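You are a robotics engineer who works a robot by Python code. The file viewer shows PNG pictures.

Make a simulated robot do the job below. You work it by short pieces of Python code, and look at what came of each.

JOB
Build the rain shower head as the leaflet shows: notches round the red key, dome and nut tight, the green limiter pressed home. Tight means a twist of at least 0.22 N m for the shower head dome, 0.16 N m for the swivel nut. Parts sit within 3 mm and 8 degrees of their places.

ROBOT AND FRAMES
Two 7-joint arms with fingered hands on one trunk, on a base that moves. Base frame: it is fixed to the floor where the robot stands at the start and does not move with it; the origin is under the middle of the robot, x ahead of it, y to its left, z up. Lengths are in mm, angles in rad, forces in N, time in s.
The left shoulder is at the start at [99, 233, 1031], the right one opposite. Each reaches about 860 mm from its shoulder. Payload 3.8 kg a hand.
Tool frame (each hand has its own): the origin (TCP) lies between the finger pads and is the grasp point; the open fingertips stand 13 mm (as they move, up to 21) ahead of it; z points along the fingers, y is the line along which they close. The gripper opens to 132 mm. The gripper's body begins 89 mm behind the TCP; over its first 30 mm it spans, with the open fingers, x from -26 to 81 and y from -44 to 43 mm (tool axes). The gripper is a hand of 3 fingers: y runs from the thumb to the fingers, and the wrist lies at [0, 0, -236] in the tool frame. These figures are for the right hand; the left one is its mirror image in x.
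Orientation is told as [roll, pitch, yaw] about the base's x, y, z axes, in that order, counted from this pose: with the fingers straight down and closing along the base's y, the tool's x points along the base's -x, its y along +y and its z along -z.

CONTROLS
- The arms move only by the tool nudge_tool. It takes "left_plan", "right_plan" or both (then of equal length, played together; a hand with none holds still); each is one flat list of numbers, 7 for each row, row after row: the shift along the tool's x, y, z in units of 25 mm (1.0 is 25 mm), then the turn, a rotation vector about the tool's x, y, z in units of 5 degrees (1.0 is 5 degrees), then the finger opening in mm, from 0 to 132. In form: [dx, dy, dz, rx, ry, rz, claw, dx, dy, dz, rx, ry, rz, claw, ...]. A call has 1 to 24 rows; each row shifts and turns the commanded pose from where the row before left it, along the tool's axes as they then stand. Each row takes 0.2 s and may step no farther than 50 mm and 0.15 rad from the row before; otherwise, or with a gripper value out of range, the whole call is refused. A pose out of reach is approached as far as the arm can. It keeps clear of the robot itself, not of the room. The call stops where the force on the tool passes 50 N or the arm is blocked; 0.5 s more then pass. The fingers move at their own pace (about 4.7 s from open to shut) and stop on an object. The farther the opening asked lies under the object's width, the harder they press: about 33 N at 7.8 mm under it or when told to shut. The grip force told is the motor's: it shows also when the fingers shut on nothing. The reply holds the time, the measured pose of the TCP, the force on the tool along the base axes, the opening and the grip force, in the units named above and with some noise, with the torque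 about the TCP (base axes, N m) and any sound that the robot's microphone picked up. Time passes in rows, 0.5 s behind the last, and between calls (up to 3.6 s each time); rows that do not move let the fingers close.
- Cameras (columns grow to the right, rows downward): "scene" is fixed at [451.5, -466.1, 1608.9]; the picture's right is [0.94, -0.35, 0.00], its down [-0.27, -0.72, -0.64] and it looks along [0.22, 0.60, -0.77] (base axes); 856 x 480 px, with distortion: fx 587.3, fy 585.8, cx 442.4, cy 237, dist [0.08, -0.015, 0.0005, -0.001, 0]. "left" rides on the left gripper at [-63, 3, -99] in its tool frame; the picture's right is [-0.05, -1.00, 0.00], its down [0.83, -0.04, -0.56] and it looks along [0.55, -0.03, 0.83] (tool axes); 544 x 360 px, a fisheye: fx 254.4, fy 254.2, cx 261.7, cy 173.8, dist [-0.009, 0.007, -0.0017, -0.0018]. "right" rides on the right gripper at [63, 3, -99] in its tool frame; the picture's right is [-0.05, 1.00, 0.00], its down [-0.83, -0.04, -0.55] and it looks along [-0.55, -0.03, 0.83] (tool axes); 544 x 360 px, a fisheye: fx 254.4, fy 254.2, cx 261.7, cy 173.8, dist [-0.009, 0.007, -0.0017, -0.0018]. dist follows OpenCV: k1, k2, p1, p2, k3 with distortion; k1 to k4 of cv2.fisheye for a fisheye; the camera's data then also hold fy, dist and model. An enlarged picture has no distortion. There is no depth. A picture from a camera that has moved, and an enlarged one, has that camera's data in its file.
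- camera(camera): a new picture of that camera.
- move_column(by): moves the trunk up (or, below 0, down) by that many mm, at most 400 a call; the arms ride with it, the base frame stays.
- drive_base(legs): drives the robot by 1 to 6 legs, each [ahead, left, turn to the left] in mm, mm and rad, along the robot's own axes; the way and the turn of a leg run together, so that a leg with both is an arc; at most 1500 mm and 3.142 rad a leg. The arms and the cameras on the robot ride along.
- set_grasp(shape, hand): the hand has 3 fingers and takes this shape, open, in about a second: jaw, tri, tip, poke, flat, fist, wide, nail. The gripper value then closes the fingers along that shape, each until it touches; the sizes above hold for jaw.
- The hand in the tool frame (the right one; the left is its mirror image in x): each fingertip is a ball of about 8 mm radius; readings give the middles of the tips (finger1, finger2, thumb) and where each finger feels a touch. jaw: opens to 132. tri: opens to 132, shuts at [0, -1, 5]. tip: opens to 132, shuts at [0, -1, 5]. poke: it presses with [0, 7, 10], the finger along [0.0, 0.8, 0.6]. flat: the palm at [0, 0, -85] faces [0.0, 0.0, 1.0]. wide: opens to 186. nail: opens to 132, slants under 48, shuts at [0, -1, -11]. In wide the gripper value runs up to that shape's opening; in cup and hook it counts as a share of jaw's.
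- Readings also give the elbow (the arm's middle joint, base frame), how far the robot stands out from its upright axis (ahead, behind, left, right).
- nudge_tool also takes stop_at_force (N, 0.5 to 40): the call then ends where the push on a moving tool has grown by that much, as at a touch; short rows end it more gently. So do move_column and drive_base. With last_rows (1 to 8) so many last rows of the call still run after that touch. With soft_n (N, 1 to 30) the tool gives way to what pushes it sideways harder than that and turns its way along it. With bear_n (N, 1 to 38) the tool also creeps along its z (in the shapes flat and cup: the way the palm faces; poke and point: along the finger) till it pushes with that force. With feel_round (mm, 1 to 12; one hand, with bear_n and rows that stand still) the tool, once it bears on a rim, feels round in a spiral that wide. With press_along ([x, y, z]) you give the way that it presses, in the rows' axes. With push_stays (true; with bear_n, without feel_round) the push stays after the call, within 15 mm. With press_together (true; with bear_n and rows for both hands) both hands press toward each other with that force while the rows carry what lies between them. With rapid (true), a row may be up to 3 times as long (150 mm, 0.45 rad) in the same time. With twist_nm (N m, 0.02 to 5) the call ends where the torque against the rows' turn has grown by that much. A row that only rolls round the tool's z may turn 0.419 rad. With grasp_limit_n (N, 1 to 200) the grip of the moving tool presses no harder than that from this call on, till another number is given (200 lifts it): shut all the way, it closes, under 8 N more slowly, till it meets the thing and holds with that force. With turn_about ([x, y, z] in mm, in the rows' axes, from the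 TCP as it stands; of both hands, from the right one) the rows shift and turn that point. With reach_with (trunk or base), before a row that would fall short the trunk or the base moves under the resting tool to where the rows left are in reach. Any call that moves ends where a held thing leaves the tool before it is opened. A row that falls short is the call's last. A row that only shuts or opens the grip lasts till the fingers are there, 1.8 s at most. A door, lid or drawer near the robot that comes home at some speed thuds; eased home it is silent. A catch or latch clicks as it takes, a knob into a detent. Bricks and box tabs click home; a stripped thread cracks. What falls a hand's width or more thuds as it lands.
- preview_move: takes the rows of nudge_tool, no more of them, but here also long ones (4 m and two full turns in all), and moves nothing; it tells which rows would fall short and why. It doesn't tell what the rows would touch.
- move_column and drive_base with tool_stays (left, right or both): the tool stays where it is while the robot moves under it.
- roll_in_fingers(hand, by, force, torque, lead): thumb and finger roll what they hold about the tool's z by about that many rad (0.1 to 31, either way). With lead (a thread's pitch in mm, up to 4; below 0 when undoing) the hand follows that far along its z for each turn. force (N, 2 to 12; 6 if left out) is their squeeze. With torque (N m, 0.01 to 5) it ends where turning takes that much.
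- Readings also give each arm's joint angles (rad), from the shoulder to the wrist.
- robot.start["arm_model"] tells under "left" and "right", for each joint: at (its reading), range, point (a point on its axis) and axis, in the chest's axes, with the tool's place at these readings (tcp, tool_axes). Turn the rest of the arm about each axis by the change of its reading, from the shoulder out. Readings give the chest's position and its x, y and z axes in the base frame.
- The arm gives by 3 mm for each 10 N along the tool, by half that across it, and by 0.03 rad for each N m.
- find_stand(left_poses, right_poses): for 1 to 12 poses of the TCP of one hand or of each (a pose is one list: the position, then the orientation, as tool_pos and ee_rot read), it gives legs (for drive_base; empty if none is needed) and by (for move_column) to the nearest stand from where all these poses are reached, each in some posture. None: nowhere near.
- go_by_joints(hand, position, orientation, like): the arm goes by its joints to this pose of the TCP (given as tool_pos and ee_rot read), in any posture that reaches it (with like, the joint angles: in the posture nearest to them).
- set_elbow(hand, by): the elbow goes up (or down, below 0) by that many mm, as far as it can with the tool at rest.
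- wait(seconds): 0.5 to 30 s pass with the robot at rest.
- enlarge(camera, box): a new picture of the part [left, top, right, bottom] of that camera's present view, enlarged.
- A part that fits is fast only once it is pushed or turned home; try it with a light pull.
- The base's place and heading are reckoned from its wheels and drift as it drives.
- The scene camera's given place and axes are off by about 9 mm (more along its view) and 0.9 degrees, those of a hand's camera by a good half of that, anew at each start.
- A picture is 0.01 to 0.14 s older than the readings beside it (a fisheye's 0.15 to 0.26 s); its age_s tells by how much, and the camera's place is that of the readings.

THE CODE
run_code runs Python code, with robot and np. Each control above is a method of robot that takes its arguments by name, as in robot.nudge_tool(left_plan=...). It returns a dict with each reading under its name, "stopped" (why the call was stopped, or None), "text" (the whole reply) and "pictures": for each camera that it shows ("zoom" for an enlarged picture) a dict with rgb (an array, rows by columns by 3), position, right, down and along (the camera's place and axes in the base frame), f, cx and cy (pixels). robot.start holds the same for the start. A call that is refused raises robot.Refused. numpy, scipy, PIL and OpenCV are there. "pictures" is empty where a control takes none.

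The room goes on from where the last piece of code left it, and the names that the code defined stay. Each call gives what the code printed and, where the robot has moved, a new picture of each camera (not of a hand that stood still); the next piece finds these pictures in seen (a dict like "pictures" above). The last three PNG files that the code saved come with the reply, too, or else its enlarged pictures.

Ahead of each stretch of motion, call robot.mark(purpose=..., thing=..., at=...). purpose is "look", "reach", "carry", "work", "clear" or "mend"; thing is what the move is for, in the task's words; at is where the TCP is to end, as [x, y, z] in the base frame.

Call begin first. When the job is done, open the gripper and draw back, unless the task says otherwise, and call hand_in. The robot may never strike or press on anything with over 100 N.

Request:
begin()

```text
The code runs in /workdir/runs/start0.
t: 0.0
left_tool_pos: [558.4, 237.7, 1036.4]
left_ee_rot: [0.0, 0.001, 0.003]
left_ft_force: [-1.1, -0.4, 0.5]
left_torque: [-0.01, 0.01, 0.0]
left_gripper_width: 131.8
left_gripper_force: 0.2
left_shape: jaw
left_fingertips: [[-12.2, 74.4, 5.2], [12.1, 74.4, 5.1], [0.2, -73.6, 4.0]]
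left_joint angles: [2.309, 1.178, -1.136, 1.361, -1.328, 2.011, -0.784]
left_elbow: [352.4, 403.9, 1139.3]
right_tool_pos: [453.6, -168.4, 1034.9]
right_ee_rot: [-0.001, -0.002, 0.001]
right_ft_force: [-0.4, 0.4, 0.0]
right_torque: [-0.01, -0.03, 0.0]
right_gripper_width: 132.1
right_gripper_force: 0.1
right_shape: jaw
right_fingertips: [[12.2, 74.7, 5.2], [-11.4, 73.3, 5.1], [-0.1, -74.6, 4.2]]
right_joint angles: [2.269, 1.192, -0.963, 1.791, 2.002, -2.011, -0.311]
right_elbow: [345.9, -413.4, 1133.2]
trunk travel left (down, up): [-321.0, 161.0]
robot x, y, heading: [6.9, -2.5, -0.004]
stands out: [646.0, 285.0, 477.0, 485.0]
chest position: [51.6, -0.0, 1020.6]
chest axes: [[0.8553, 0.0, -0.5182], [0.0, 1.0, 0.0], [0.5182, 0.0, 0.8553]]
at 0 s; pictures: scene, right, left
```

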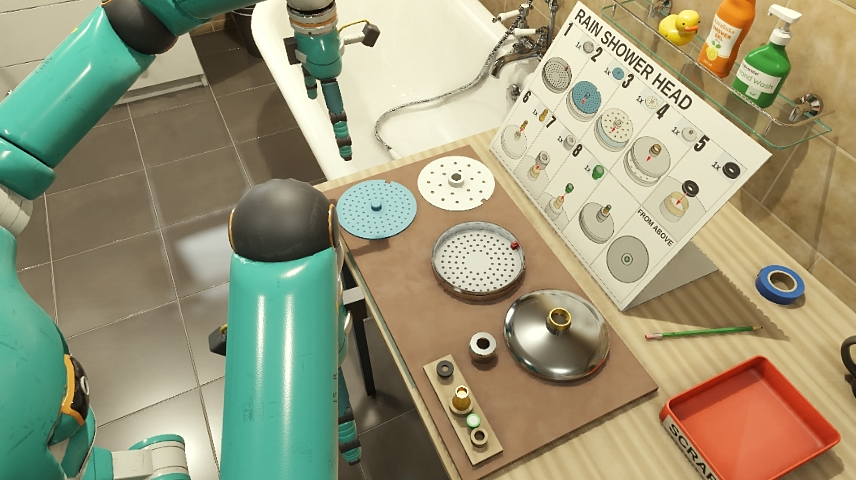

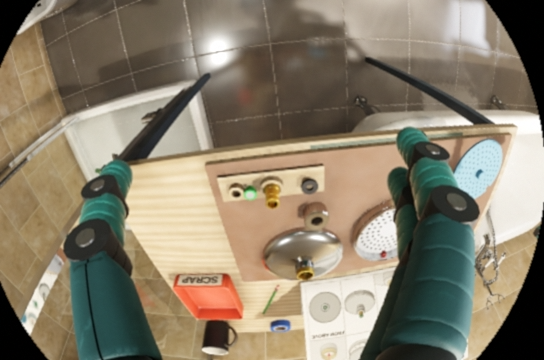

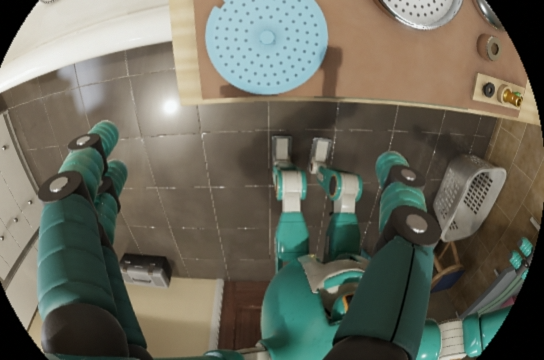

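```python
from PIL import Image
def save(p,name):
    Image.fromarray(np.asarray(p['rgb']).astype('uint8')).save(name)
r=robot.enlarge(camera='scene',box=[480,0,780,320]); print(r['text']); p=r['pictures']['zoom']; print({k:(v if k!='rgb' else v.shape) for k,v in p.items()}); save(p,'a.png')
r=robot.enlarge(camera='scene',box=[520,10,690,170]); save(r['pictures']['zoom'],'b.png')
r=robot.enlarge(camera='scene',box=[485,80,645,260]); save(r['pictures']['zoom'],'c.png')
print(robot.start.keys())
```

```text
1.51 times; it has an f, cx and cy of its own
{'position': array([ 451.5, -466.1, 1608.9]), 'right': array([ 0.9369, -0.3495,  0.    ]), 'down': array([-0.2692, -0.7215, -0.6379]), 'along': array([ 0.223 ,  0.5977, -0.7701]), 'f': 885.3, 'cx': 203.3, 'cy': 353.9, 'age_s': 0.039, 'rgb': (479, 856, 3)}
dict_keys(['stopped', 'text', 't', 'left_tool_pos', 'left_ee_rot', 'left_ft_force', 'left_torque', 'left_gripper_width', 'left_gripper_force', 'left_shape', 'left_fingertips', 'left_joint angles', 'left_elbow', 'right_tool_pos', 'right_ee_rot', 'right_ft_force', 'right_torque', 'right_gripper_width', 'right_gripper_force', 'right_shape', 'right_fingertips', 'right_joint angles', 'right_elbow', 'trunk travel left (down, up)', 'robot x, y, heading', 'stands out', 'chest position', 'chest axes', 'pictures', 'arm_model'])
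at 0 s; pictures: a.png, b.png, c.png
```

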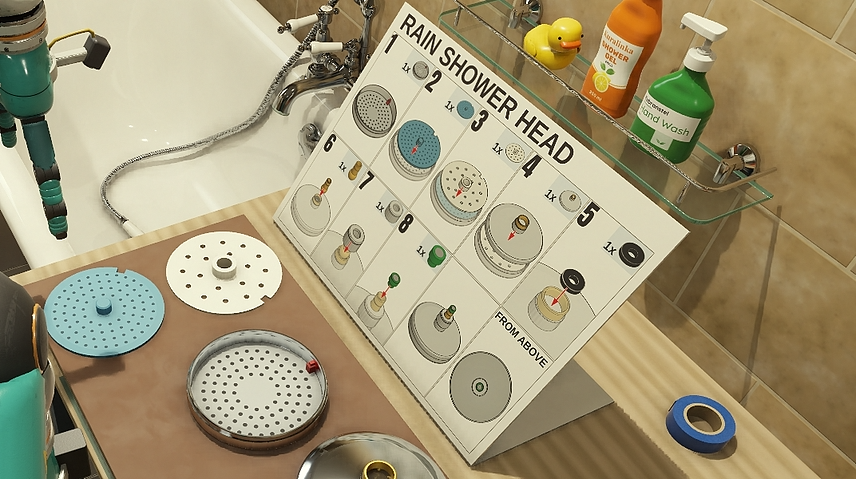

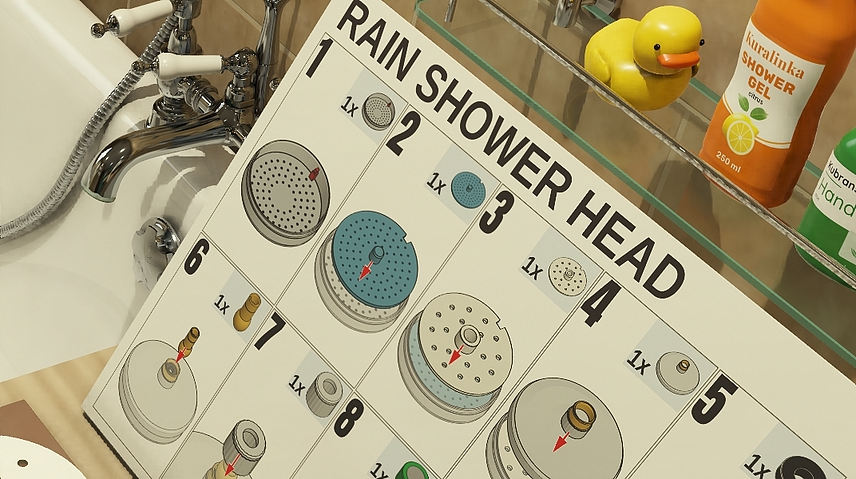

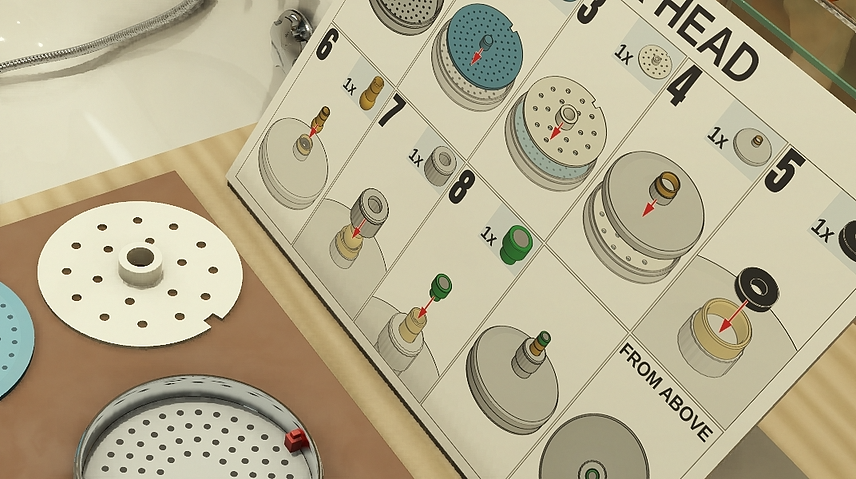

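```python
Z={}
def zoom(box,name,cam='scene'):
    r=robot.enlarge(camera=cam,box=box); p=r['pictures']['zoom']; save(p,name+'.png'); Z[name]=p; print(name,r['text'],p['f'],p['cx'],p['cy']); return p
zoom([495,100,630,240],'a')
zoom([400,340,540,475],'b')
zoom([425,350,505,420],'c')
```

```text
a 3.43 times; it has an f, cx and cy of its own 2013.7 18.6 468.8
b 3.61 times; it has an f, cx and cy of its own 2120.3 328.7 -371.3
c 6.93 times; it has an f, cx and cy of its own 4069.7 271.7 -782.0
at 0 s; pictures: a.png, b.png, c.png
```

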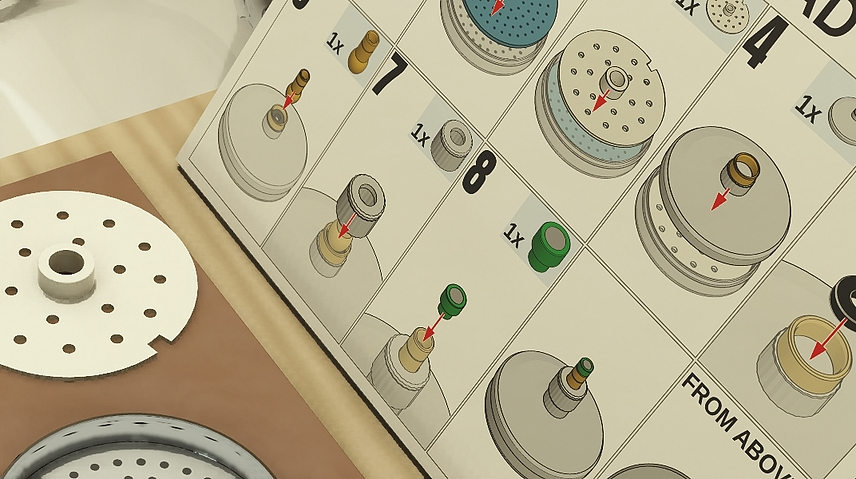

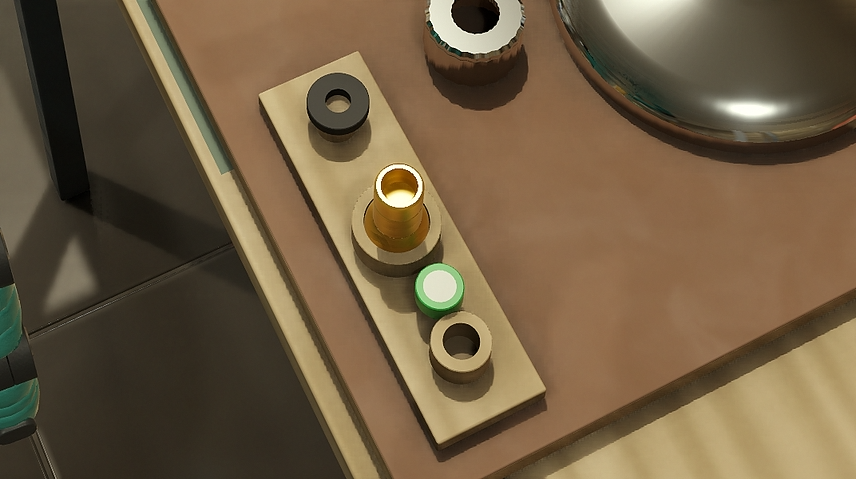

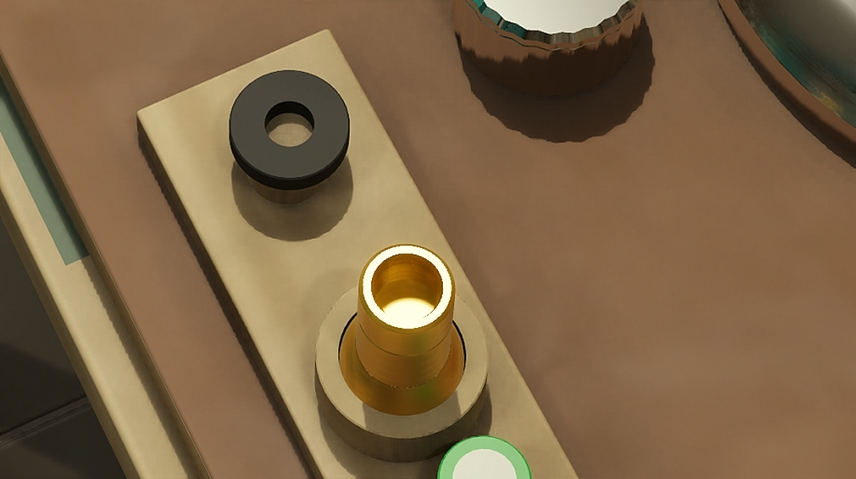

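```python
zoom([330,150,500,245],'d')
zoom([410,215,550,305],'e')
zoom([460,285,630,385],'f')
```

```text
d 5.04 times; it has an f, cx and cy of its own 2959.7 565.1 438.7
e 5.32 times; it has an f, cx and cy of its own 3121.5 228.7 117.1
f 4.80 times; it has an f, cx and cy of its own 2818.5 -60.9 -229.2
at 0 s; pictures: d.png, e.png, f.png
```

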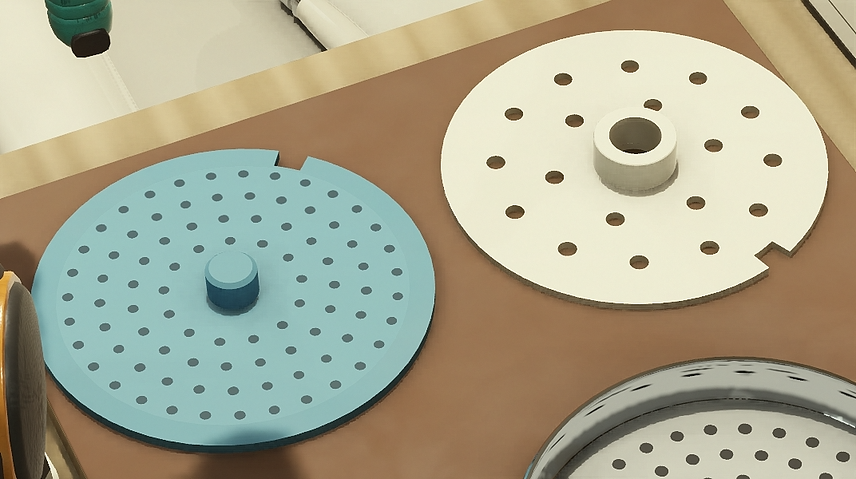

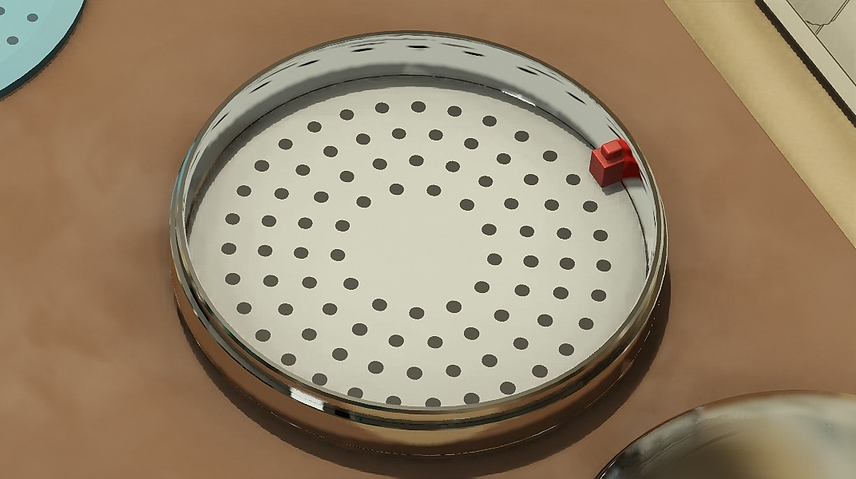

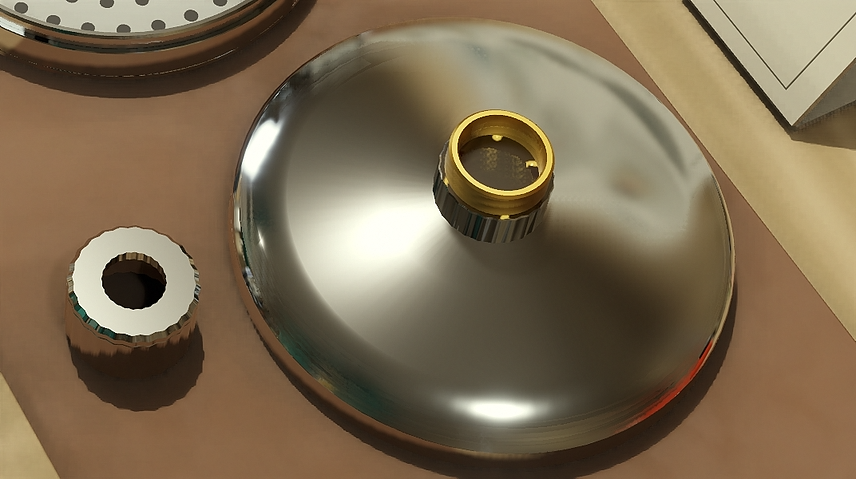

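```python
zoom([215,165,345,235],'r1','right')
zoom([455,20,544,120],'l1','left')
zoom([445,400,510,460],'g')
for k in ['r1','l1']:
    print({a:b for a,b in Z[k].items() if a!='rgb'})
```

```text
r1 3.98 times; it has an f, cx and cy of its own 1012.7 191.9 160.9
l1 1.14 times; it has an f, cx and cy of its own 290.4 -79.1 622.7
g 8.16 times; it has an f, cx and cy of its own 4791.8 142.9 -1324.0
{'position': array([ 390.4, -167. , 1135.1]), 'right': array([ 5.370e-02,  9.985e-01, -8.000e-04]), 'down': array([ 0.83  , -0.0442,  0.556 ]), 'along': array([ 0.5552, -0.0306, -0.8311]), 'f': 1012.7, 'cx': 191.9, 'cy': 160.9, 'age_s': 0.19}
{'position': array([ 621.2,  240.1, 1135. ]), 'right': array([ 5.170e-02, -9.987e-01, -5.000e-04]), 'down': array([-0.8312, -0.0433,  0.5543]), 'along': array([-0.5536, -0.0283, -0.8323]), 'f': 290.4, 'cx': -79.1, 'cy': 622.7, 'age_s': 0.194}
at 0 s; pictures: r1.png, l1.png, g.png
```

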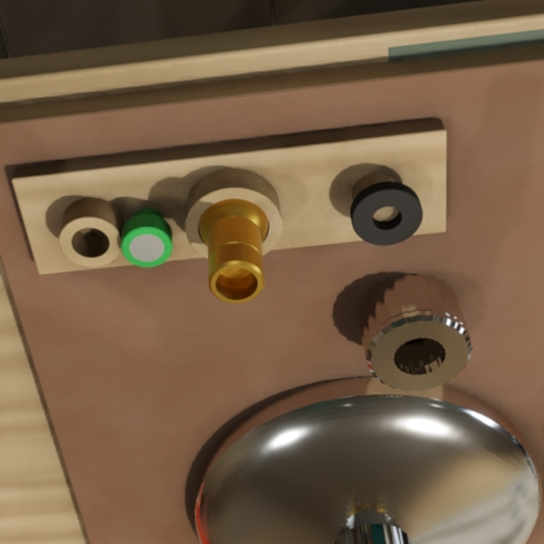

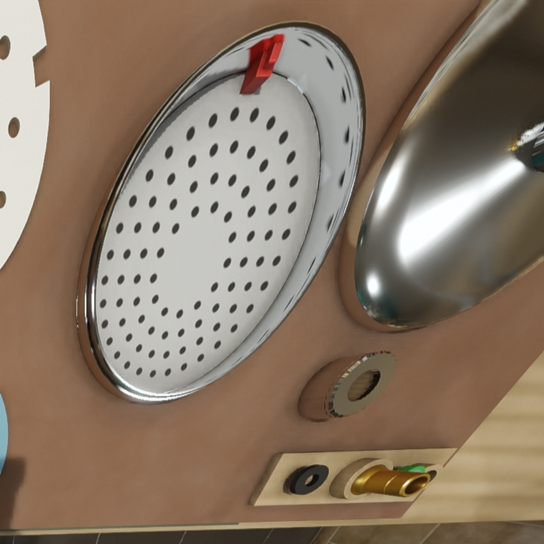

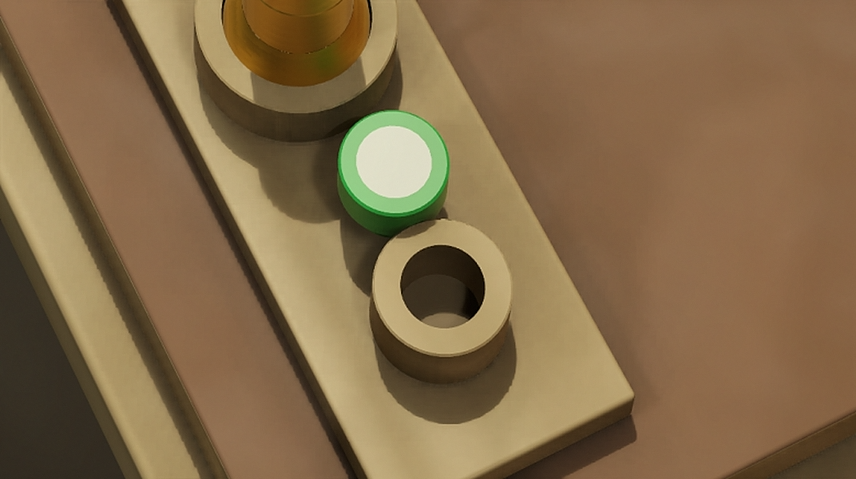

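```python
zoom([535,150,625,240],'a')
zoom([650,150,745,235],'b')
zoom([495,100,590,195],'c')
print(robot.start['arm_model'])
```

```text
a 5.32 times; it has an f, cx and cy of its own 3127.1 -300.9 463.1
b 5.68 times; it has an f, cx and cy of its own 3336.8 -1000.5 490.5
c 5.05 times; it has an f, cx and cy of its own 2967.3 -75.7 690.8
{'left': {'at': [2.30872, 1.17827, -1.13638, 1.36066, -1.32872, 2.00992, -0.78418], 'range': [[-1.15192, 2.96706], [-0.40143, 2.56563], [-2.56563, 2.56563], [0.03491, 2.51327], [-2.86234, 2.86234], [-2.00713, 2.00713], [-3.00197, 3.00197]], 'point': [[20.0, 173.9, 0.0], [35.1, 232.8, 32.6], [80.8, 291.7, 94.3], [194.3, 405.8, 255.2], [237.6, 367.3, 336.4], [303.8, 237.8, 477.1], [332.3, 237.7, 430.1]], 'axis': [[0.0, -0.9553, -0.2955], [-0.6728, -0.2186, 0.7068], [-0.4723, -0.6084, -0.6378], [0.85, -0.1227, -0.5124], [-0.3268, 0.6399, -0.6955], [0.605, 0.707, 0.3662], [-0.5182, 0.0004, 0.8552]], 'slides': [False, False, False, False, False, False, False], 'tcp': [426.2, 237.7, 275.0], 'tool_axes': [[-0.8552, -0.0011, -0.5182], [-0.0007, 1.0, -0.0009], [0.5182, -0.0004, -0.8552]]}, 'right': {'at': [2.26858, 1.19258, -0.96377, 1.79141, 2.00242, -2.0101, -0.30997], 'range': [[-1.15192, 2.96706], [-0.40143, 2.56563], [-2.56563, 2.56563], [0.03491, 2.51327], [-2.86234, 2.86234], [-2.00713, 2.00713], [-3.00197, 3.00197]], 'point': [[20.0, -173.9, 0.0], [35.6, -233.0, 32.0], [82.1, -293.4, 91.5], [194.3, -412.5, 249.8], [210.4, -343.6, 320.1], [213.5, -169.2, 422.8], [242.1, -169.2, 375.8]], 'axis': [[0.0, -0.9553, 0.2955], [0.6425, -0.2264, -0.732], [0.4808, -0.6247, 0.6153], [-0.8681, -0.2402, 0.4344], [0.0153, 0.8617, 0.5072], [0.8138, -0.3055, 0.4943], [0.5192, 0.0003, -0.8546]], 'slides': [False, False, False, False, False, False, False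], 'tcp': [336.3, -169.2, 220.8], 'tool_axes': [[-0.8546, 0.0004, -0.5192], [0.0002, 1.0, 0.0005], [0.5192, 0.0003, -0.8546]]}}
at 0 s; pictures: a.png, b.png, c.png
```

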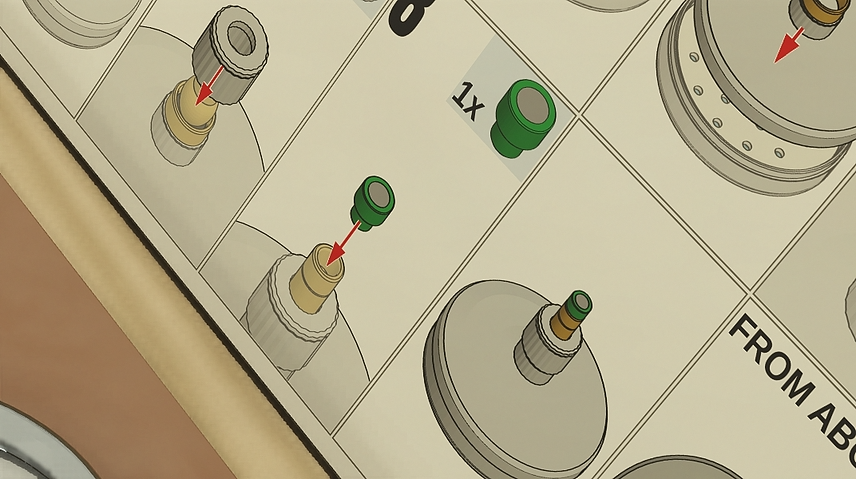

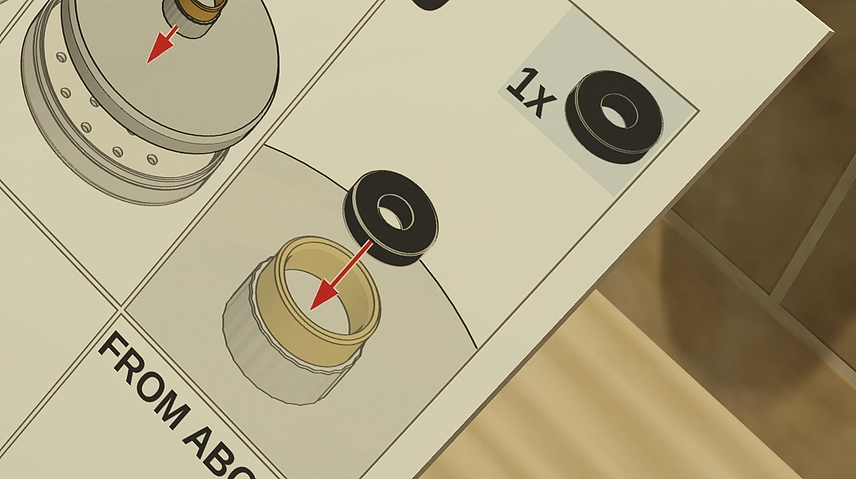

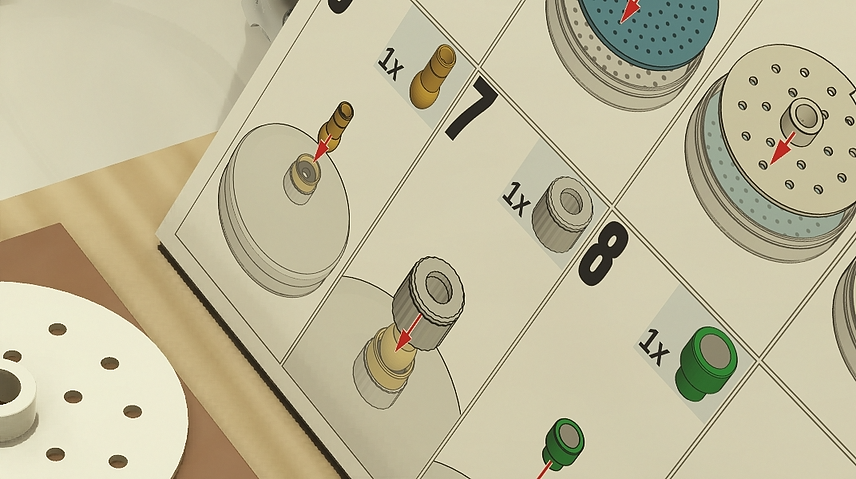

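```python
zoom([195,0,335,110],'l2','left')
zoom([335,175,425,275],'r2','right')
zoom([255,195,355,295],'r3','right')
print({a:b for a,b in robot.start['pictures']['left'].items() if a!='rgb'})
print({a:b for a,b in robot.start['pictures']['scene'].items() if a!='rgb'})
```

```text
l2 3.14 times; it has an f, cx and cy of its own 798.9 258.0 713.5
r2 4.21 times; it has an f, cx and cy of its own 1071.3 -317.7 2.0
r3 4.62 times; it has an f, cx and cy of its own 1176.5 41.7 -98.4
{'position': array([ 621.2,  240.1, 1135. ]), 'right': array([ 5.170e-02, -9.987e-01, -5.000e-04]), 'down': array([-0.8312, -0.0433,  0.5543]), 'along': array([-0.5536, -0.0283, -0.8323]), 'f': 254.4, 'cx': 261.7, 'cy': 173.8, 'fy': 254.2, 'dist': array([-0.009 ,  0.007 , -0.0017, -0.0018]), 'model': 'fisheye', 'age_s': 0.194}
{'position': array([ 451.5, -466.1, 1608.9]), 'right': array([ 0.9369, -0.3495,  0.    ]), 'down': array([-0.2692, -0.7215, -0.6379]), 'along': array([ 0.223 ,  0.5977, -0.7701]), 'f': 587.3, 'cx': 442.4, 'cy': 237.0, 'fy': 585.8, 'dist': array([ 0.08  , -0.015 ,  0.0005, -0.001 ,  0.    ]), 'model': 'radial', 'age_s': 0.039}
at 0 s; pictures: l2.png, r2.png, r3.png
```

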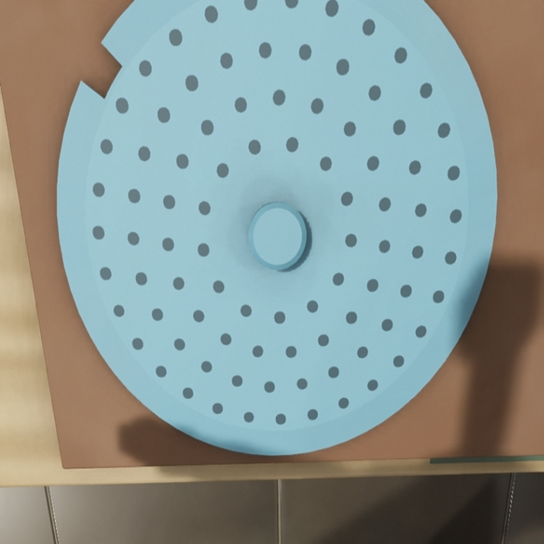

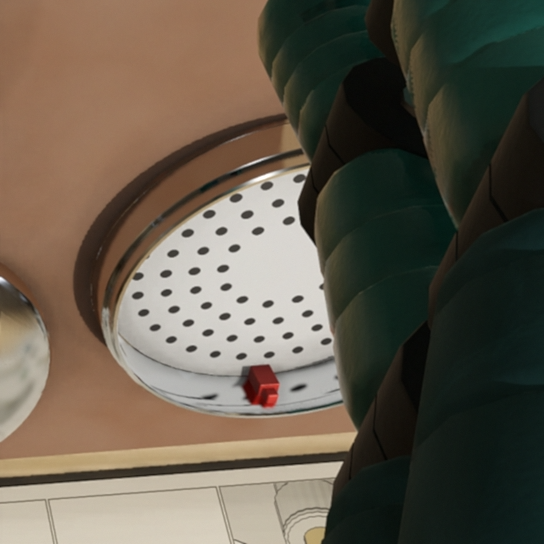

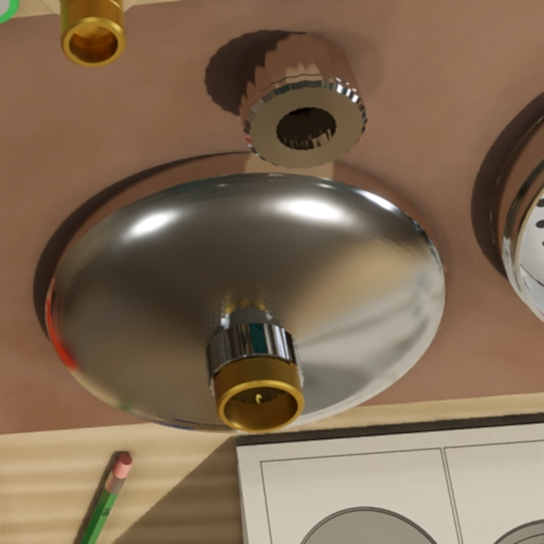

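```python
import cv2, pickle
from scipy.spatial.transform import Rotation as Rot
from scipy.optimize import least_squares
np.set_printoptions(precision=2,suppress=True,linewidth=160)
R0=np.diag([-1.,1,-1])
def Rof(rpy): return Rot.from_euler('xyz',rpy).as_matrix()@R0
def rpyof(R): return Rot.from_matrix(R@R0.T).as_euler('xyz')
last=robot.start
def pose(h,r=None):
    r=r or last
    return np.array(r[h+'_tool_pos'],float),Rof(r[h+'_ee_rot'])
def zoom(box,name,cam='scene',show=True):
    r=robot.enlarge(camera=cam,box=[float(b) for b in box]); p=r['pictures']['zoom']; p['cam']=cam
    if show: save(p,name+'.png')
    Z[name]=p; return p
for k in Z: Z[k]['cam']={'r':'right','l':'left'}.get(k[0],'scene')
zoom([400,340,540,475],'b0',show=False); zoom([425,350,505,420],'c0',show=False)
CAL={'scene':np.zeros(6),'left':np.zeros(6),'right':np.zeros(6)}
def campose(p,cal=None):
    c=(cal or CAL)[p['cam']]
    Rc=np.stack([p['right'],p['down'],p['along']],1)
    U,_,Vt=np.linalg.svd(Rc); Rc=U@Vt
    return np.array(p['position'])+Rc@c[:3], Rc@Rot.from_rotvec(c[3:]).as_matrix()
def proj(p,X,cal=None):
    o,Rc=campose(p,cal); q=(np.asarray(X,float)-o)@Rc
    if 'dist' not in p or p.get('dist') is None:
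        return np.stack([p['f']*q[...,0]/q[...,2]+p['cx'],p['f']*q[...,1]/q[...,2]+p['cy']],-1)
    d=p['dist']
    if p['model']=='fisheye':
        r=np.hypot(q[...,0],q[...,1]); th=np.arctan2(r,q[...,2]); td=th*(1+d[0]*th**2+d[1]*th**4+d[2]*th**6+d[3]*th**8)
        return np.stack([p['f']*td*q[...,0]/r+p['cx'],p['fy']*td*q[...,1]/r+p['cy']],-1)
    x=q[...,0]/q[...,2]; y=q[...,1]/q[...,2]; r2=x*x+y*y; k=1+d[0]*r2+d[1]*r2**2+d[4]*r2**3
    return np.stack([p['f']*(x*k+2*d[2]*x*y+d[3]*(r2+2*x*x))+p['cx'],p['fy']*(y*k+d[2]*(r2+2*y*y)+2*d[3]*x*y)+p['cy']],-1)
def ray(p,u,v):
    o,Rc=campose(p); d=Rc@np.array([(u-p['cx'])/p['f'],(v-p['cy'])/p['f'],1]); return o,d/np.linalg.norm(d)
def onz(p,u,v,z):
    o,d=ray(p,u,v); return o+d*(z-o[2])/d[2]
def tri(obs):
    A=np.zeros((3,3)); b=np.zeros(3)
    for n,u,v in obs:
        o,d=ray(Z[n],u,v); M=np.eye(3)-np.outer(d,d); A+=M; b+=M@o
    return np.linalg.solve(A,b)
OBS={
'washer':[('b0',338,100.5),('r1',386,216),('l1',312,479)],
'stem':[('b0',399.5,185.5),('r1',236.5,282),('l1',417,484)],
'lim':[('b0',439.5,286.5),('r1',147,248)],
'cup':[('b0',461,342),('r1',90,243)],
'bc1':[('b0',259,94),('r1',445,130),('l1',253,505)],
'bc2':[('b0',358,52),('r1',446,231),('l1',277,453)],
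'bc3':[('b0',545,392),('r1',39,274)],
'bc4':[('b0',440,444),('r1',13,178)],
'nut':[('f',134,281),('r3',306,128),('l1',364,385)],
'neck':[('f',502,152),('r3',261,406)],
'key':[('e',612,147),('r2',268,399),('l1',277,47)],
'bknob':[('d',231,268),('l2',277,236)],
'bn1':[('d',279,151),('l2',81,80)],
'bn2':[('d',310,156),('l2',101,43)],
'wn1':[('d',768,266),('l1',49,82)],
'wn2':[('d',792,251),('l1',47,45)],
}
def bundle(OBS,known=[]):
    names=list(OBS); cams=list(CAL)
    x0=np.concatenate([CAL[c] for c in cams]+[tri(OBS[n]) for n in names])
    def res(x):
        cal={c:x[6*i:6*i+6] for i,c in enumerate(cams)}; out=[]
        for c in cams:
            s=1 if c=='scene' else .55
            out+=list(cal[c]/(s*np.array([4.5,4.5,8,.009,.009,.009])))
        for i,n in enumerate(names):
            X=x[18+3*i:21+3*i]
            for pn,u,v in OBS[n]: out+=list((proj(Z[pn],X,cal)-[u,v])/1.2)
        for X,pn,u,v,s in known: out+=list((proj(Z[pn],X,cal)-[u,v])/s)
        return np.array(out)
    s=least_squares(res,x0,x_scale='jac'); x=s.x
    for i,c in enumerate(cams): CAL[c]=x[6*i:6*i+6]
    P={n:x[18+3*i:21+3*i] for i,n in enumerate(names)}
    cov=np.linalg.inv(s.jac.T@s.jac); sd=np.sqrt(np.diag(cov))
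    for c in cams: print(c,CAL[c][:3],np.degrees(CAL[c][3:]))
    for i,n in enumerate(names): print(n,P[n],sd[18+3*i:21+3*i],[np.round(proj(Z[pn],P[n])-[u,v],1).tolist() for pn,u,v in OBS[n]])
    return P
P=bundle(OBS)
```

```text
scene [ 2.74 -1.41  2.31] [-0.17  0.94  0.29]
left [ 0.52  0.06 -3.31] [ 0.05 -0.   -0.15]
right [ 0.26 -1.82 -0.02] [ 0.12  0.04 -0.14]
washer [ 604.65 -110.17  850.11] [2.43 2.17 3.26] [[-0.0, 0.6], [0.2, 0.9], [-0.8, 0.6]]
stem [ 607.59 -163.44  878.74] [2.42 2.28 3.16] [[0.1, 0.8], [0.5, 0.7], [-0.4, 0.5]]
lim [ 611.59 -194.47  853.47] [2.51 2.44 3.35] [[0.0, -0.1], [-0.1, -0.1]]
cup [ 611.49 -215.    849.48] [2.53 2.53 3.38] [[0.0, -0.0], [-0.0, -0.0]]
bc1 [579.18 -88.95 835.27] [2.39 2.15 3.34] [[-0.2, -0.1], [-0.1, 0.1], [-0.1, -0.3]]
bc2 [623.98 -84.24 833.1 ] [2.49 2.16 3.34] [[0.3, -1.4], [-0.1, -2.8], [2.6, -1.5]]
bc3 [ 635.54 -238.45  836.32] [2.64 2.68 3.49] [[0.2, -0.6], [-0.5, -0.5]]
bc4 [ 592.37 -241.75  834.8 ] [2.53 2.67 3.49] [[-0.4, 0.8], [0.6, 0.7]]
nut [669.84 -94.66 852.73] [2.59 2.17 3.24] [[-0.6, -0.6], [-0.9, -0.0], [-0.2, -0.8]]
neck [ 784.45 -107.02  878.17] [3.1  2.31 3.3 ] [[0.0, 0.2], [0.2, 0.1]]
key [798.38  63.73 845.39] [3.09 2.24 3.3 ] [[1.3, -0.7], [0.1, 0.6], [-0.1, 1.3]]
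bknob [609.06 233.5  843.18] [2.47 2.51 3.44] [[0.5, -0.0], [-0.1, 0.4]]
bn1 [645.73 295.21 830.35] [2.64 2.91 3.83] [[0.8, -0.1], [-0.2, 0.5]]
bn2 [654.95 288.54 830.59] [2.67 2.87 3.79] [[-0.8, 0.2], [0.2, -0.5]]
wn1 [790.37 176.83 831.78] [3.13 2.49 3.46] [[-0.4, 0.3], [-0.0, -0.4]]
wn2 [801.53 181.05 830.97] [3.19 2.51 3.47] [[-0.8, 0.7], [-0.1, -0.8]]
at 0 s; pictures: 020_zoom.png, 021_zoom.png
```

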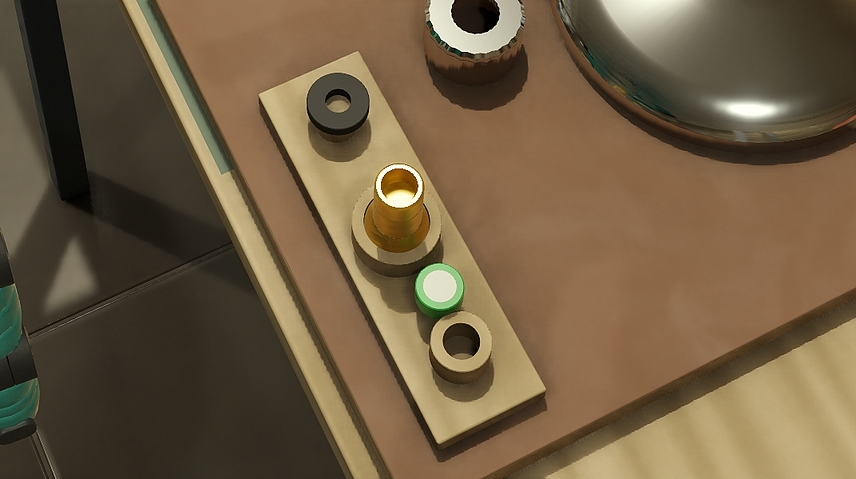

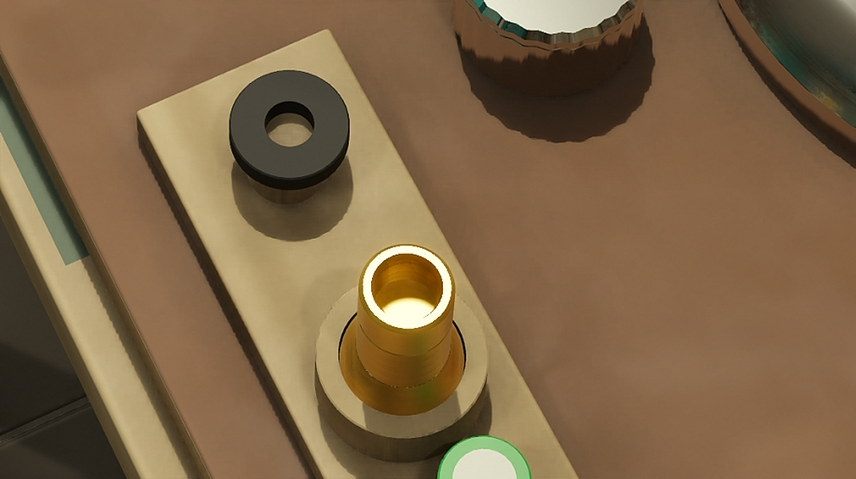

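```python
from scipy.ndimage import map_coordinates, gaussian_filter
def circ(c,r,n=90,a0=0,a1=360,R=None):
    a=np.radians(np.linspace(a0,a1,n)); q=np.stack([r*np.cos(a),r*np.sin(a),0*a],1)
    if R is not None: q=q@R.T
    return np.asarray(c,float)+q
def fitc(pts):
    A=np.c_[2*pts[:,0],2*pts[:,1],np.ones(len(pts))]; b=(pts[:,:2]**2).sum(1)
    s=np.linalg.lstsq(A,b,rcond=None)[0]; x0=[s[0],s[1],np.sqrt(s[2]+s[0]**2+s[1]**2)]
    s=least_squares(lambda x:np.hypot(pts[:,0]-x[0],pts[:,1]-x[1])-x[2],x0,loss='cauchy',f_scale=.2)
    return s.x,np.median(abs(s.fun))
def manc(n,uv,z):
    pts=np.array([onz(Z[n],u,v,z) for u,v in uv]); x,e=fitc(pts); return np.array([x[0],x[1],z]),x[2]
def edges(p,c,r,w=1.5,a0=0,a1=360,n=90,R=None):
    img=gaussian_filter(p['rgb'].astype(float),(0.8,0.8,0)); H,W=img.shape[:2]
    rs=np.linspace(r-w,r+w,41); uv=np.stack([proj(p,circ(c,x,n,a0,a1,R)) for x in rs],1)
    val=np.stack([map_coordinates(img[...,k],[uv[...,1],uv[...,0]],order=3,mode='nearest') for k in range(3)],-1)
    g=np.linalg.norm(np.gradient(val,axis=1),axis=-1); i=g.argmax(1); e=uv[np.arange(n),i]
    ok=(i>1)&(i<39)&(e[:,0]>2)&(e[:,0]<W-3)&(e[:,1]>2)&(e[:,1]<H-3)
    return e[ok]
def autoc(n,c,r,w=1.2,a0=0,a1=360):
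    p=Z[n]
    for it in range(2):
        e=edges(p,c,r,w,a0,a1); pts=np.array([onz(p,u,v,c[2]) for u,v in e]); x,err=fitc(pts); c=np.array([x[0],x[1],c[2]]); r=x[2]
    return c,r,err
def overlay(n,items,name=None,s=1.5):
    p=Z[n] if isinstance(n,str) else n
    im=cv2.resize(p['rgb'].astype('uint8'),None,fx=s,fy=s,interpolation=cv2.INTER_CUBIC).copy()
    cols=[(255,0,0),(0,255,0),(0,80,255),(255,0,255),(255,160,0),(0,255,255)]
    for i,X in enumerate(items):
        uv=(proj(p,np.atleast_2d(X))+.5)*s-.5
        for u,v in uv: cv2.circle(im,(int(round(u)),int(round(v))),1 if len(uv)>4 else 3,cols[i%6],-1)
    Image.fromarray(im).save((name or 'ov_'+str(n if isinstance(n,str) else 'p'))+'.png')
C={}
def mc(key,n,uv,z,w=1.2,a0=0,a1=360):
    c,r=manc(n,uv,z); c,r,e=autoc(n,c,r,w,a0,a1); C[key]=(c,r); print(key,c,'dia %.1f'%(2*r),'err %.2f'%e); return circ(c,r)
it=[mc('blue','d',[(33,290),(435,285),(235,150),(235,445),(100,187),(380,385)],831),
mc('bknob','d',[(205,272),(258,272),(231,250),(231,292)],842),
mc('white','d',[(441,160),(828,165),(630,30),(640,304),(500,70)],831.5),
mc('whub','d',[(594,135),(677,137),(635,106),(635,166)],846),
mc('whole','d',[(609,135),(662,136),(635,117),(635,154)],846)]
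overlay('d',it)
mc('blueL','l2',[(57,200),(497,200),(280,454),(440,20),(130,10)],831)
mc('bknobL','l2',[(248,236),(306,236),(277,202),(277,270)],842)
it=[mc('rimo','e',[(176,230),(660,230),(415,31),(415,412),(250,85)],850),
mc('rimi','e',[(186,230),(655,230),(415,37),(415,406),(250,92)],850)]
overlay('e',it)
it=[mc('neck','f',[(450,152),(554,152),(500,109),(503,196)],878),
mc('necki','f',[(458,152),(546,152),(500,116),(503,190)],878),
mc('nut','f',[(73,281),(195,283),(134,227),(134,336)],853),
mc('nuti','f',[(102,281),(166,283),(134,254),(134,309)],853),
mc('dome','f',[(233,220),(734,260),(470,20),(510,453)],840)]
overlay('f',it)
mc('washer','c0',[(230,124),(349,124),(289,70),(289,179)],850)
mc('washeri','c0',[(265,124),(314,124),(289,101),(289,146)],850)
mc('stem','c0',[(360,286),(455,286),(407,244),(407,331)],878)
mc('stemi','c0',[(372,286),(443,286),(407,253),(407,320)],878.7)
mc('lim','g',[(338,163),(449,163),(393,111),(393,216)],853)
mc('cup','g',[(372,286),(512,288),(442,219),(442,355)],849)
```

```text
blue [608.9  234.12 831.  ] dia 142.2 err 0.18
bknob [608.76 234.09 842.  ] dia 18.5 err 0.09
white [765.77 242.89 831.5 ] dia 142.1 err 0.20
whub [765.12 241.67 846.  ] dia 30.3 err 0.06
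whole [765.27 241.97 846.  ] dia 19.0 err 0.06
blueL [608.94 233.58 831.  ] dia 143.5 err 0.00
bknobL [609.13 233.39 842.  ] dia 18.6 err 0.14
rimo [729.03  58.11 850.  ] dia 145.9 err 0.16
rimi [729.75  58.56 850.  ] dia 144.4 err 0.14
neck [ 784.46 -106.83  878.  ] dia 30.1 err 0.06
necki [ 784.48 -106.8   878.  ] dia 26.9 err 0.01
nut [669.82 -94.74 853.  ] dia 36.9 err 0.12
nuti [669.84 -94.71 853.  ] dia 19.5 err 0.06
dome [ 783.14 -108.7   840.  ] dia 156.0 err 0.10
washer [ 604.75 -109.67  850.  ] dia 24.2 err 0.06
washeri [ 604.7  -109.77  850.  ] dia 10.1 err 0.00
stem [ 607.69 -162.72  878.  ] dia 16.9 err 0.00
stemi [ 607.53 -163.02  878.7 ] dia 13.8 err 0.02
lim [ 611.74 -194.12  853.  ] dia 17.2 err 0.05
cup [ 611.64 -214.7   849.  ] dia 22.5 err 0.06
at 0 s; pictures: ov_d.png, ov_e.png, ov_f.png
```

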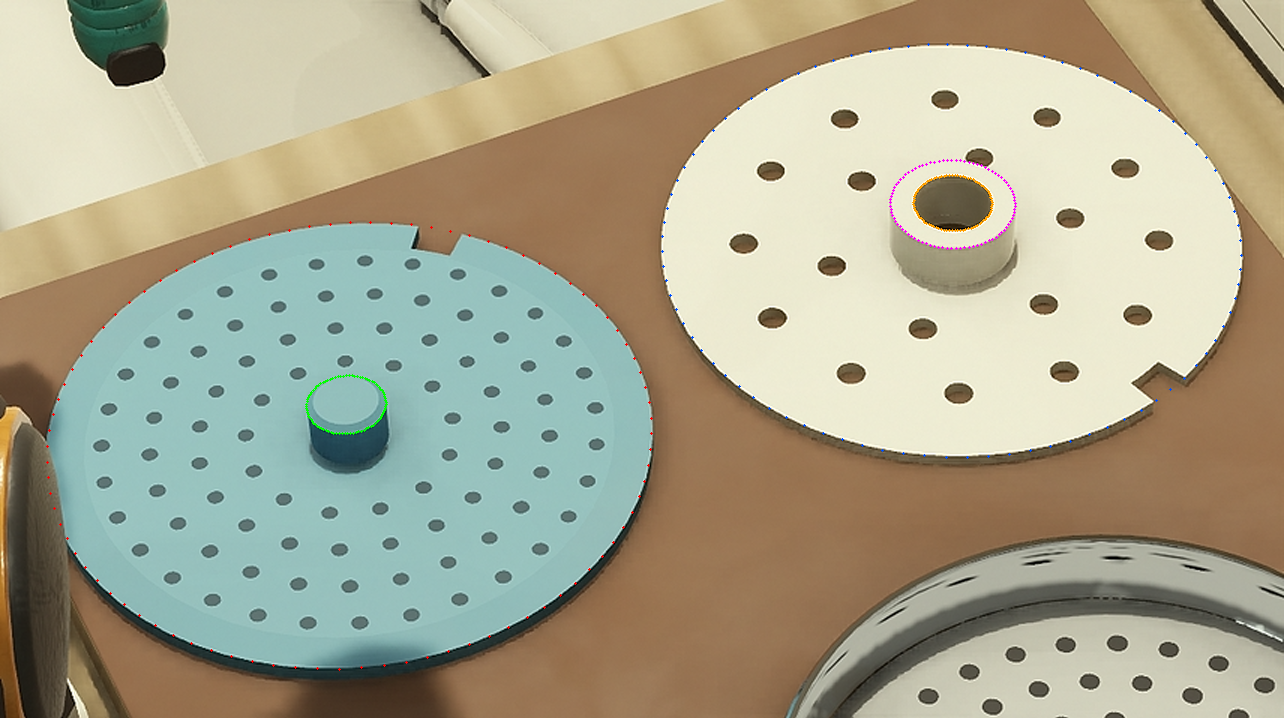

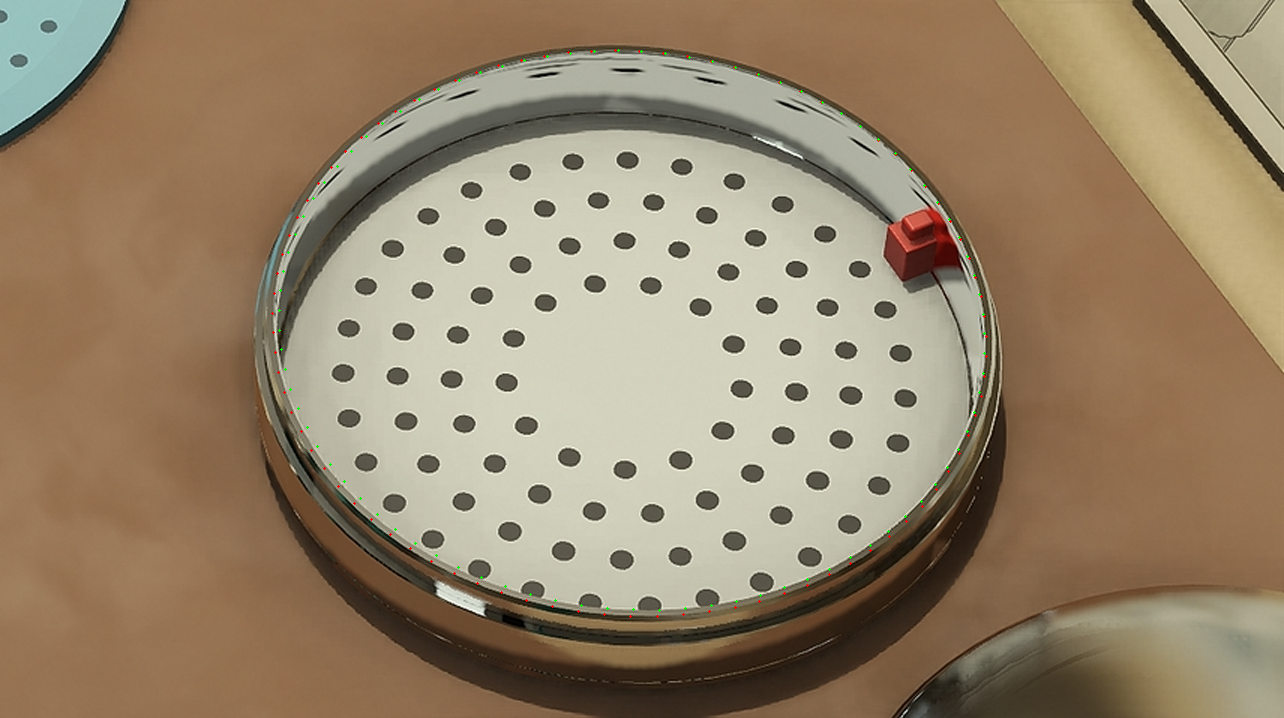

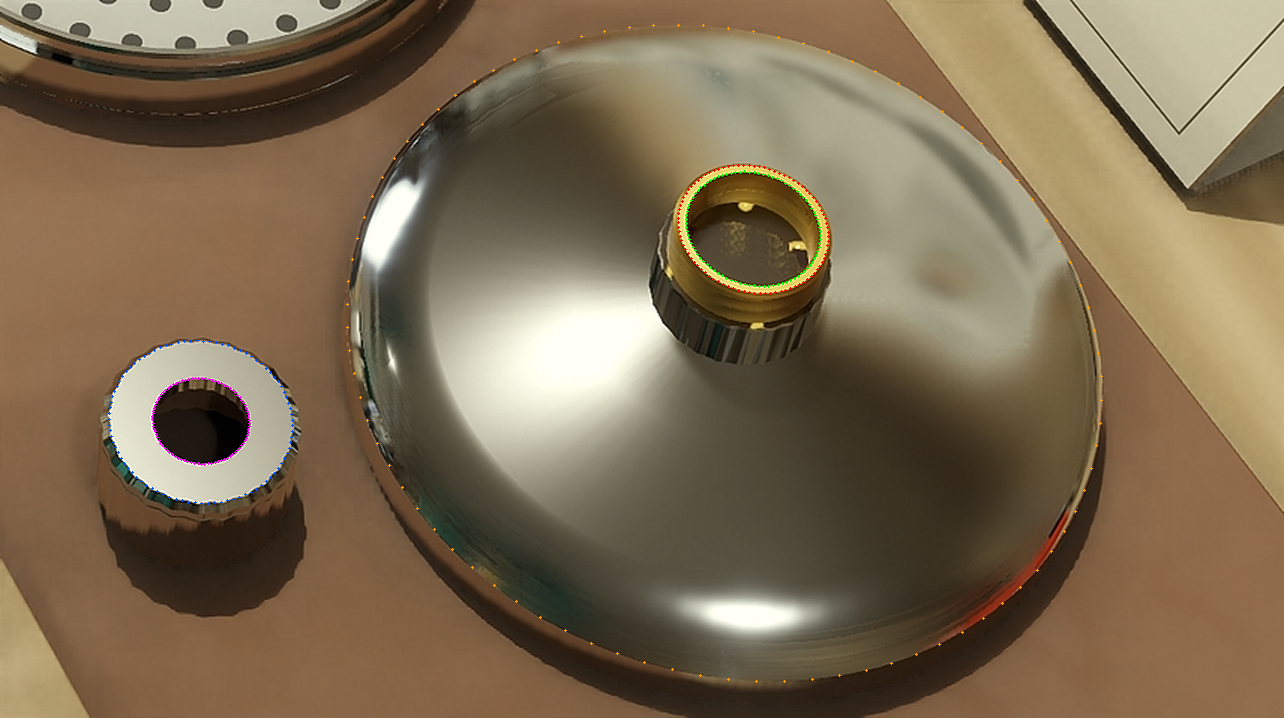

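```python
from scipy import ndimage as ndi
def dots(p,amin=15,amax=400,k=31,th=25):
    g=p['rgb'].astype(float).mean(2); bg=cv2.medianBlur(g.astype('uint8'),k).astype(float)
    d=bg-g; lab,n=ndi.label(d>th); out=[]
    for i,sl in enumerate(ndi.find_objects(lab)):
        m=lab[sl]==i+1; a=m.sum()
        if amin<=a<=amax and a>0.55*m.size and max(m.shape)<2.2*min(m.shape):
            w=d[sl]*m; yy,xx=np.mgrid[sl]; out.append([(w*xx).sum()/w.sum(),(w*yy).sum()/w.sum()])
    return np.array(out)
def ringinfo(n,c,z,rmax=66):
    uv=dots(Z[n]); X=np.array([onz(Z[n],u,v,z) for u,v in uv]); d=np.hypot(*(X[:,:2]-c[:2]).T)
    ok=d<rmax; uv=uv[ok];X=X[ok];d=d[ok]
    for lo,hi in [(19,31),(31,42),(42,54),(54,66)]:
        m=(d>lo)&(d<hi)
        if m.sum()>4:
            x,e=fitc(X[m]); a=np.sort(np.degrees(np.arctan2(X[m,1]-x[1],X[m,0]-x[0]))); print(n,m.sum(),x,round(e,2),'n',360/np.median(np.diff(a)),a[np.argsort(abs(a))[:3]])
    return uv,X
for n in ['e','l1','r2']: ringinfo(n,np.array([729.5,58.5]),830.5)
for n in ['d','l2']: ringinfo(n,np.array([609,234]),831)
zoom([500,232,532,256],'key')
```

```text
e 13 [729.32  58.74  24.51] 0.06 n 12.990320188511783 [ -2.22  25.41 -29.69]
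e 19 [729.33  58.75  35.75] 0.1 n 18.98558513225132 [ -9.39   9.51 -28.22]
e 25 [729.32  58.73  46.98] 0.11 n 24.998320622244798 [  1.13 -13.18  15.48]
e 31 [729.31  58.68  58.22] 0.13 n 30.98085803365886 [ -3.82   7.73 -15.36]
l1 13 [729.14  57.44  24.5 ] 0.03 n 12.99415467539726 [ -2.21  25.51 -29.92]
l1 19 [729.13  57.46  35.74] 0.04 n 19.002785892316396 [-9.47  9.47 28.37]
l1 25 [729.12  57.47  46.97] 0.05 n 25.01003345567377 [  1.09 -13.3   15.48]
l1 31 [729.1   57.5   58.19] 0.05 n 30.99318616827622 [ -3.95   7.63 -15.56]
r2 9 [729.96  60.12  24.54] 0.03 n 12.954189889034708 [ -1.93  26.01 -29.72]
r2 11 [729.99  60.16  35.84] 0.02 n 18.908568805063215 [ -9.37   9.7  -28.42]
r2 15 [730.06  59.97  46.99] 0.05 n 24.88195727474465 [  1.42 -13.09  15.93]
r2 12 [729.82  60.03  58.47] 0.04 n 31.03882044860345 [ -3.78   7.89 -15.42]
d 13 [608.81 234.21  24.47] 0.06 n 12.970175231754363 [ -7.52  19.89 -34.92]
d 19 [608.79 234.2   35.67] 0.09 n 18.984555231360076 [  2.64 -16.15  21.43]
d 25 [608.81 234.2   46.89] 0.14 n 24.944991896248684 [ -6.43   7.96 -20.78]
d 32 [608.8  234.17  58.09] 0.18 n 31.032750675193054 [ -0.31  11.19 -11.86]
l2 13 [609.02 233.51  24.68] 0.02 n 12.997098516179928 [ -7.6   19.98 -35.34]
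l2 19 [609.   233.54  35.99] 0.03 n 18.997476175225014 [  2.57 -16.46  21.48]
l2 25 [609.   233.54  47.3 ] 0.02 n 24.989588920175432 [ -6.57   7.88 -20.99]
l2 31 [608.97 233.56  58.6 ] 0.03 n 30.985597883914085 [ -0.54  11.22 -12.14]
at 0 s; pictures: key.png
```

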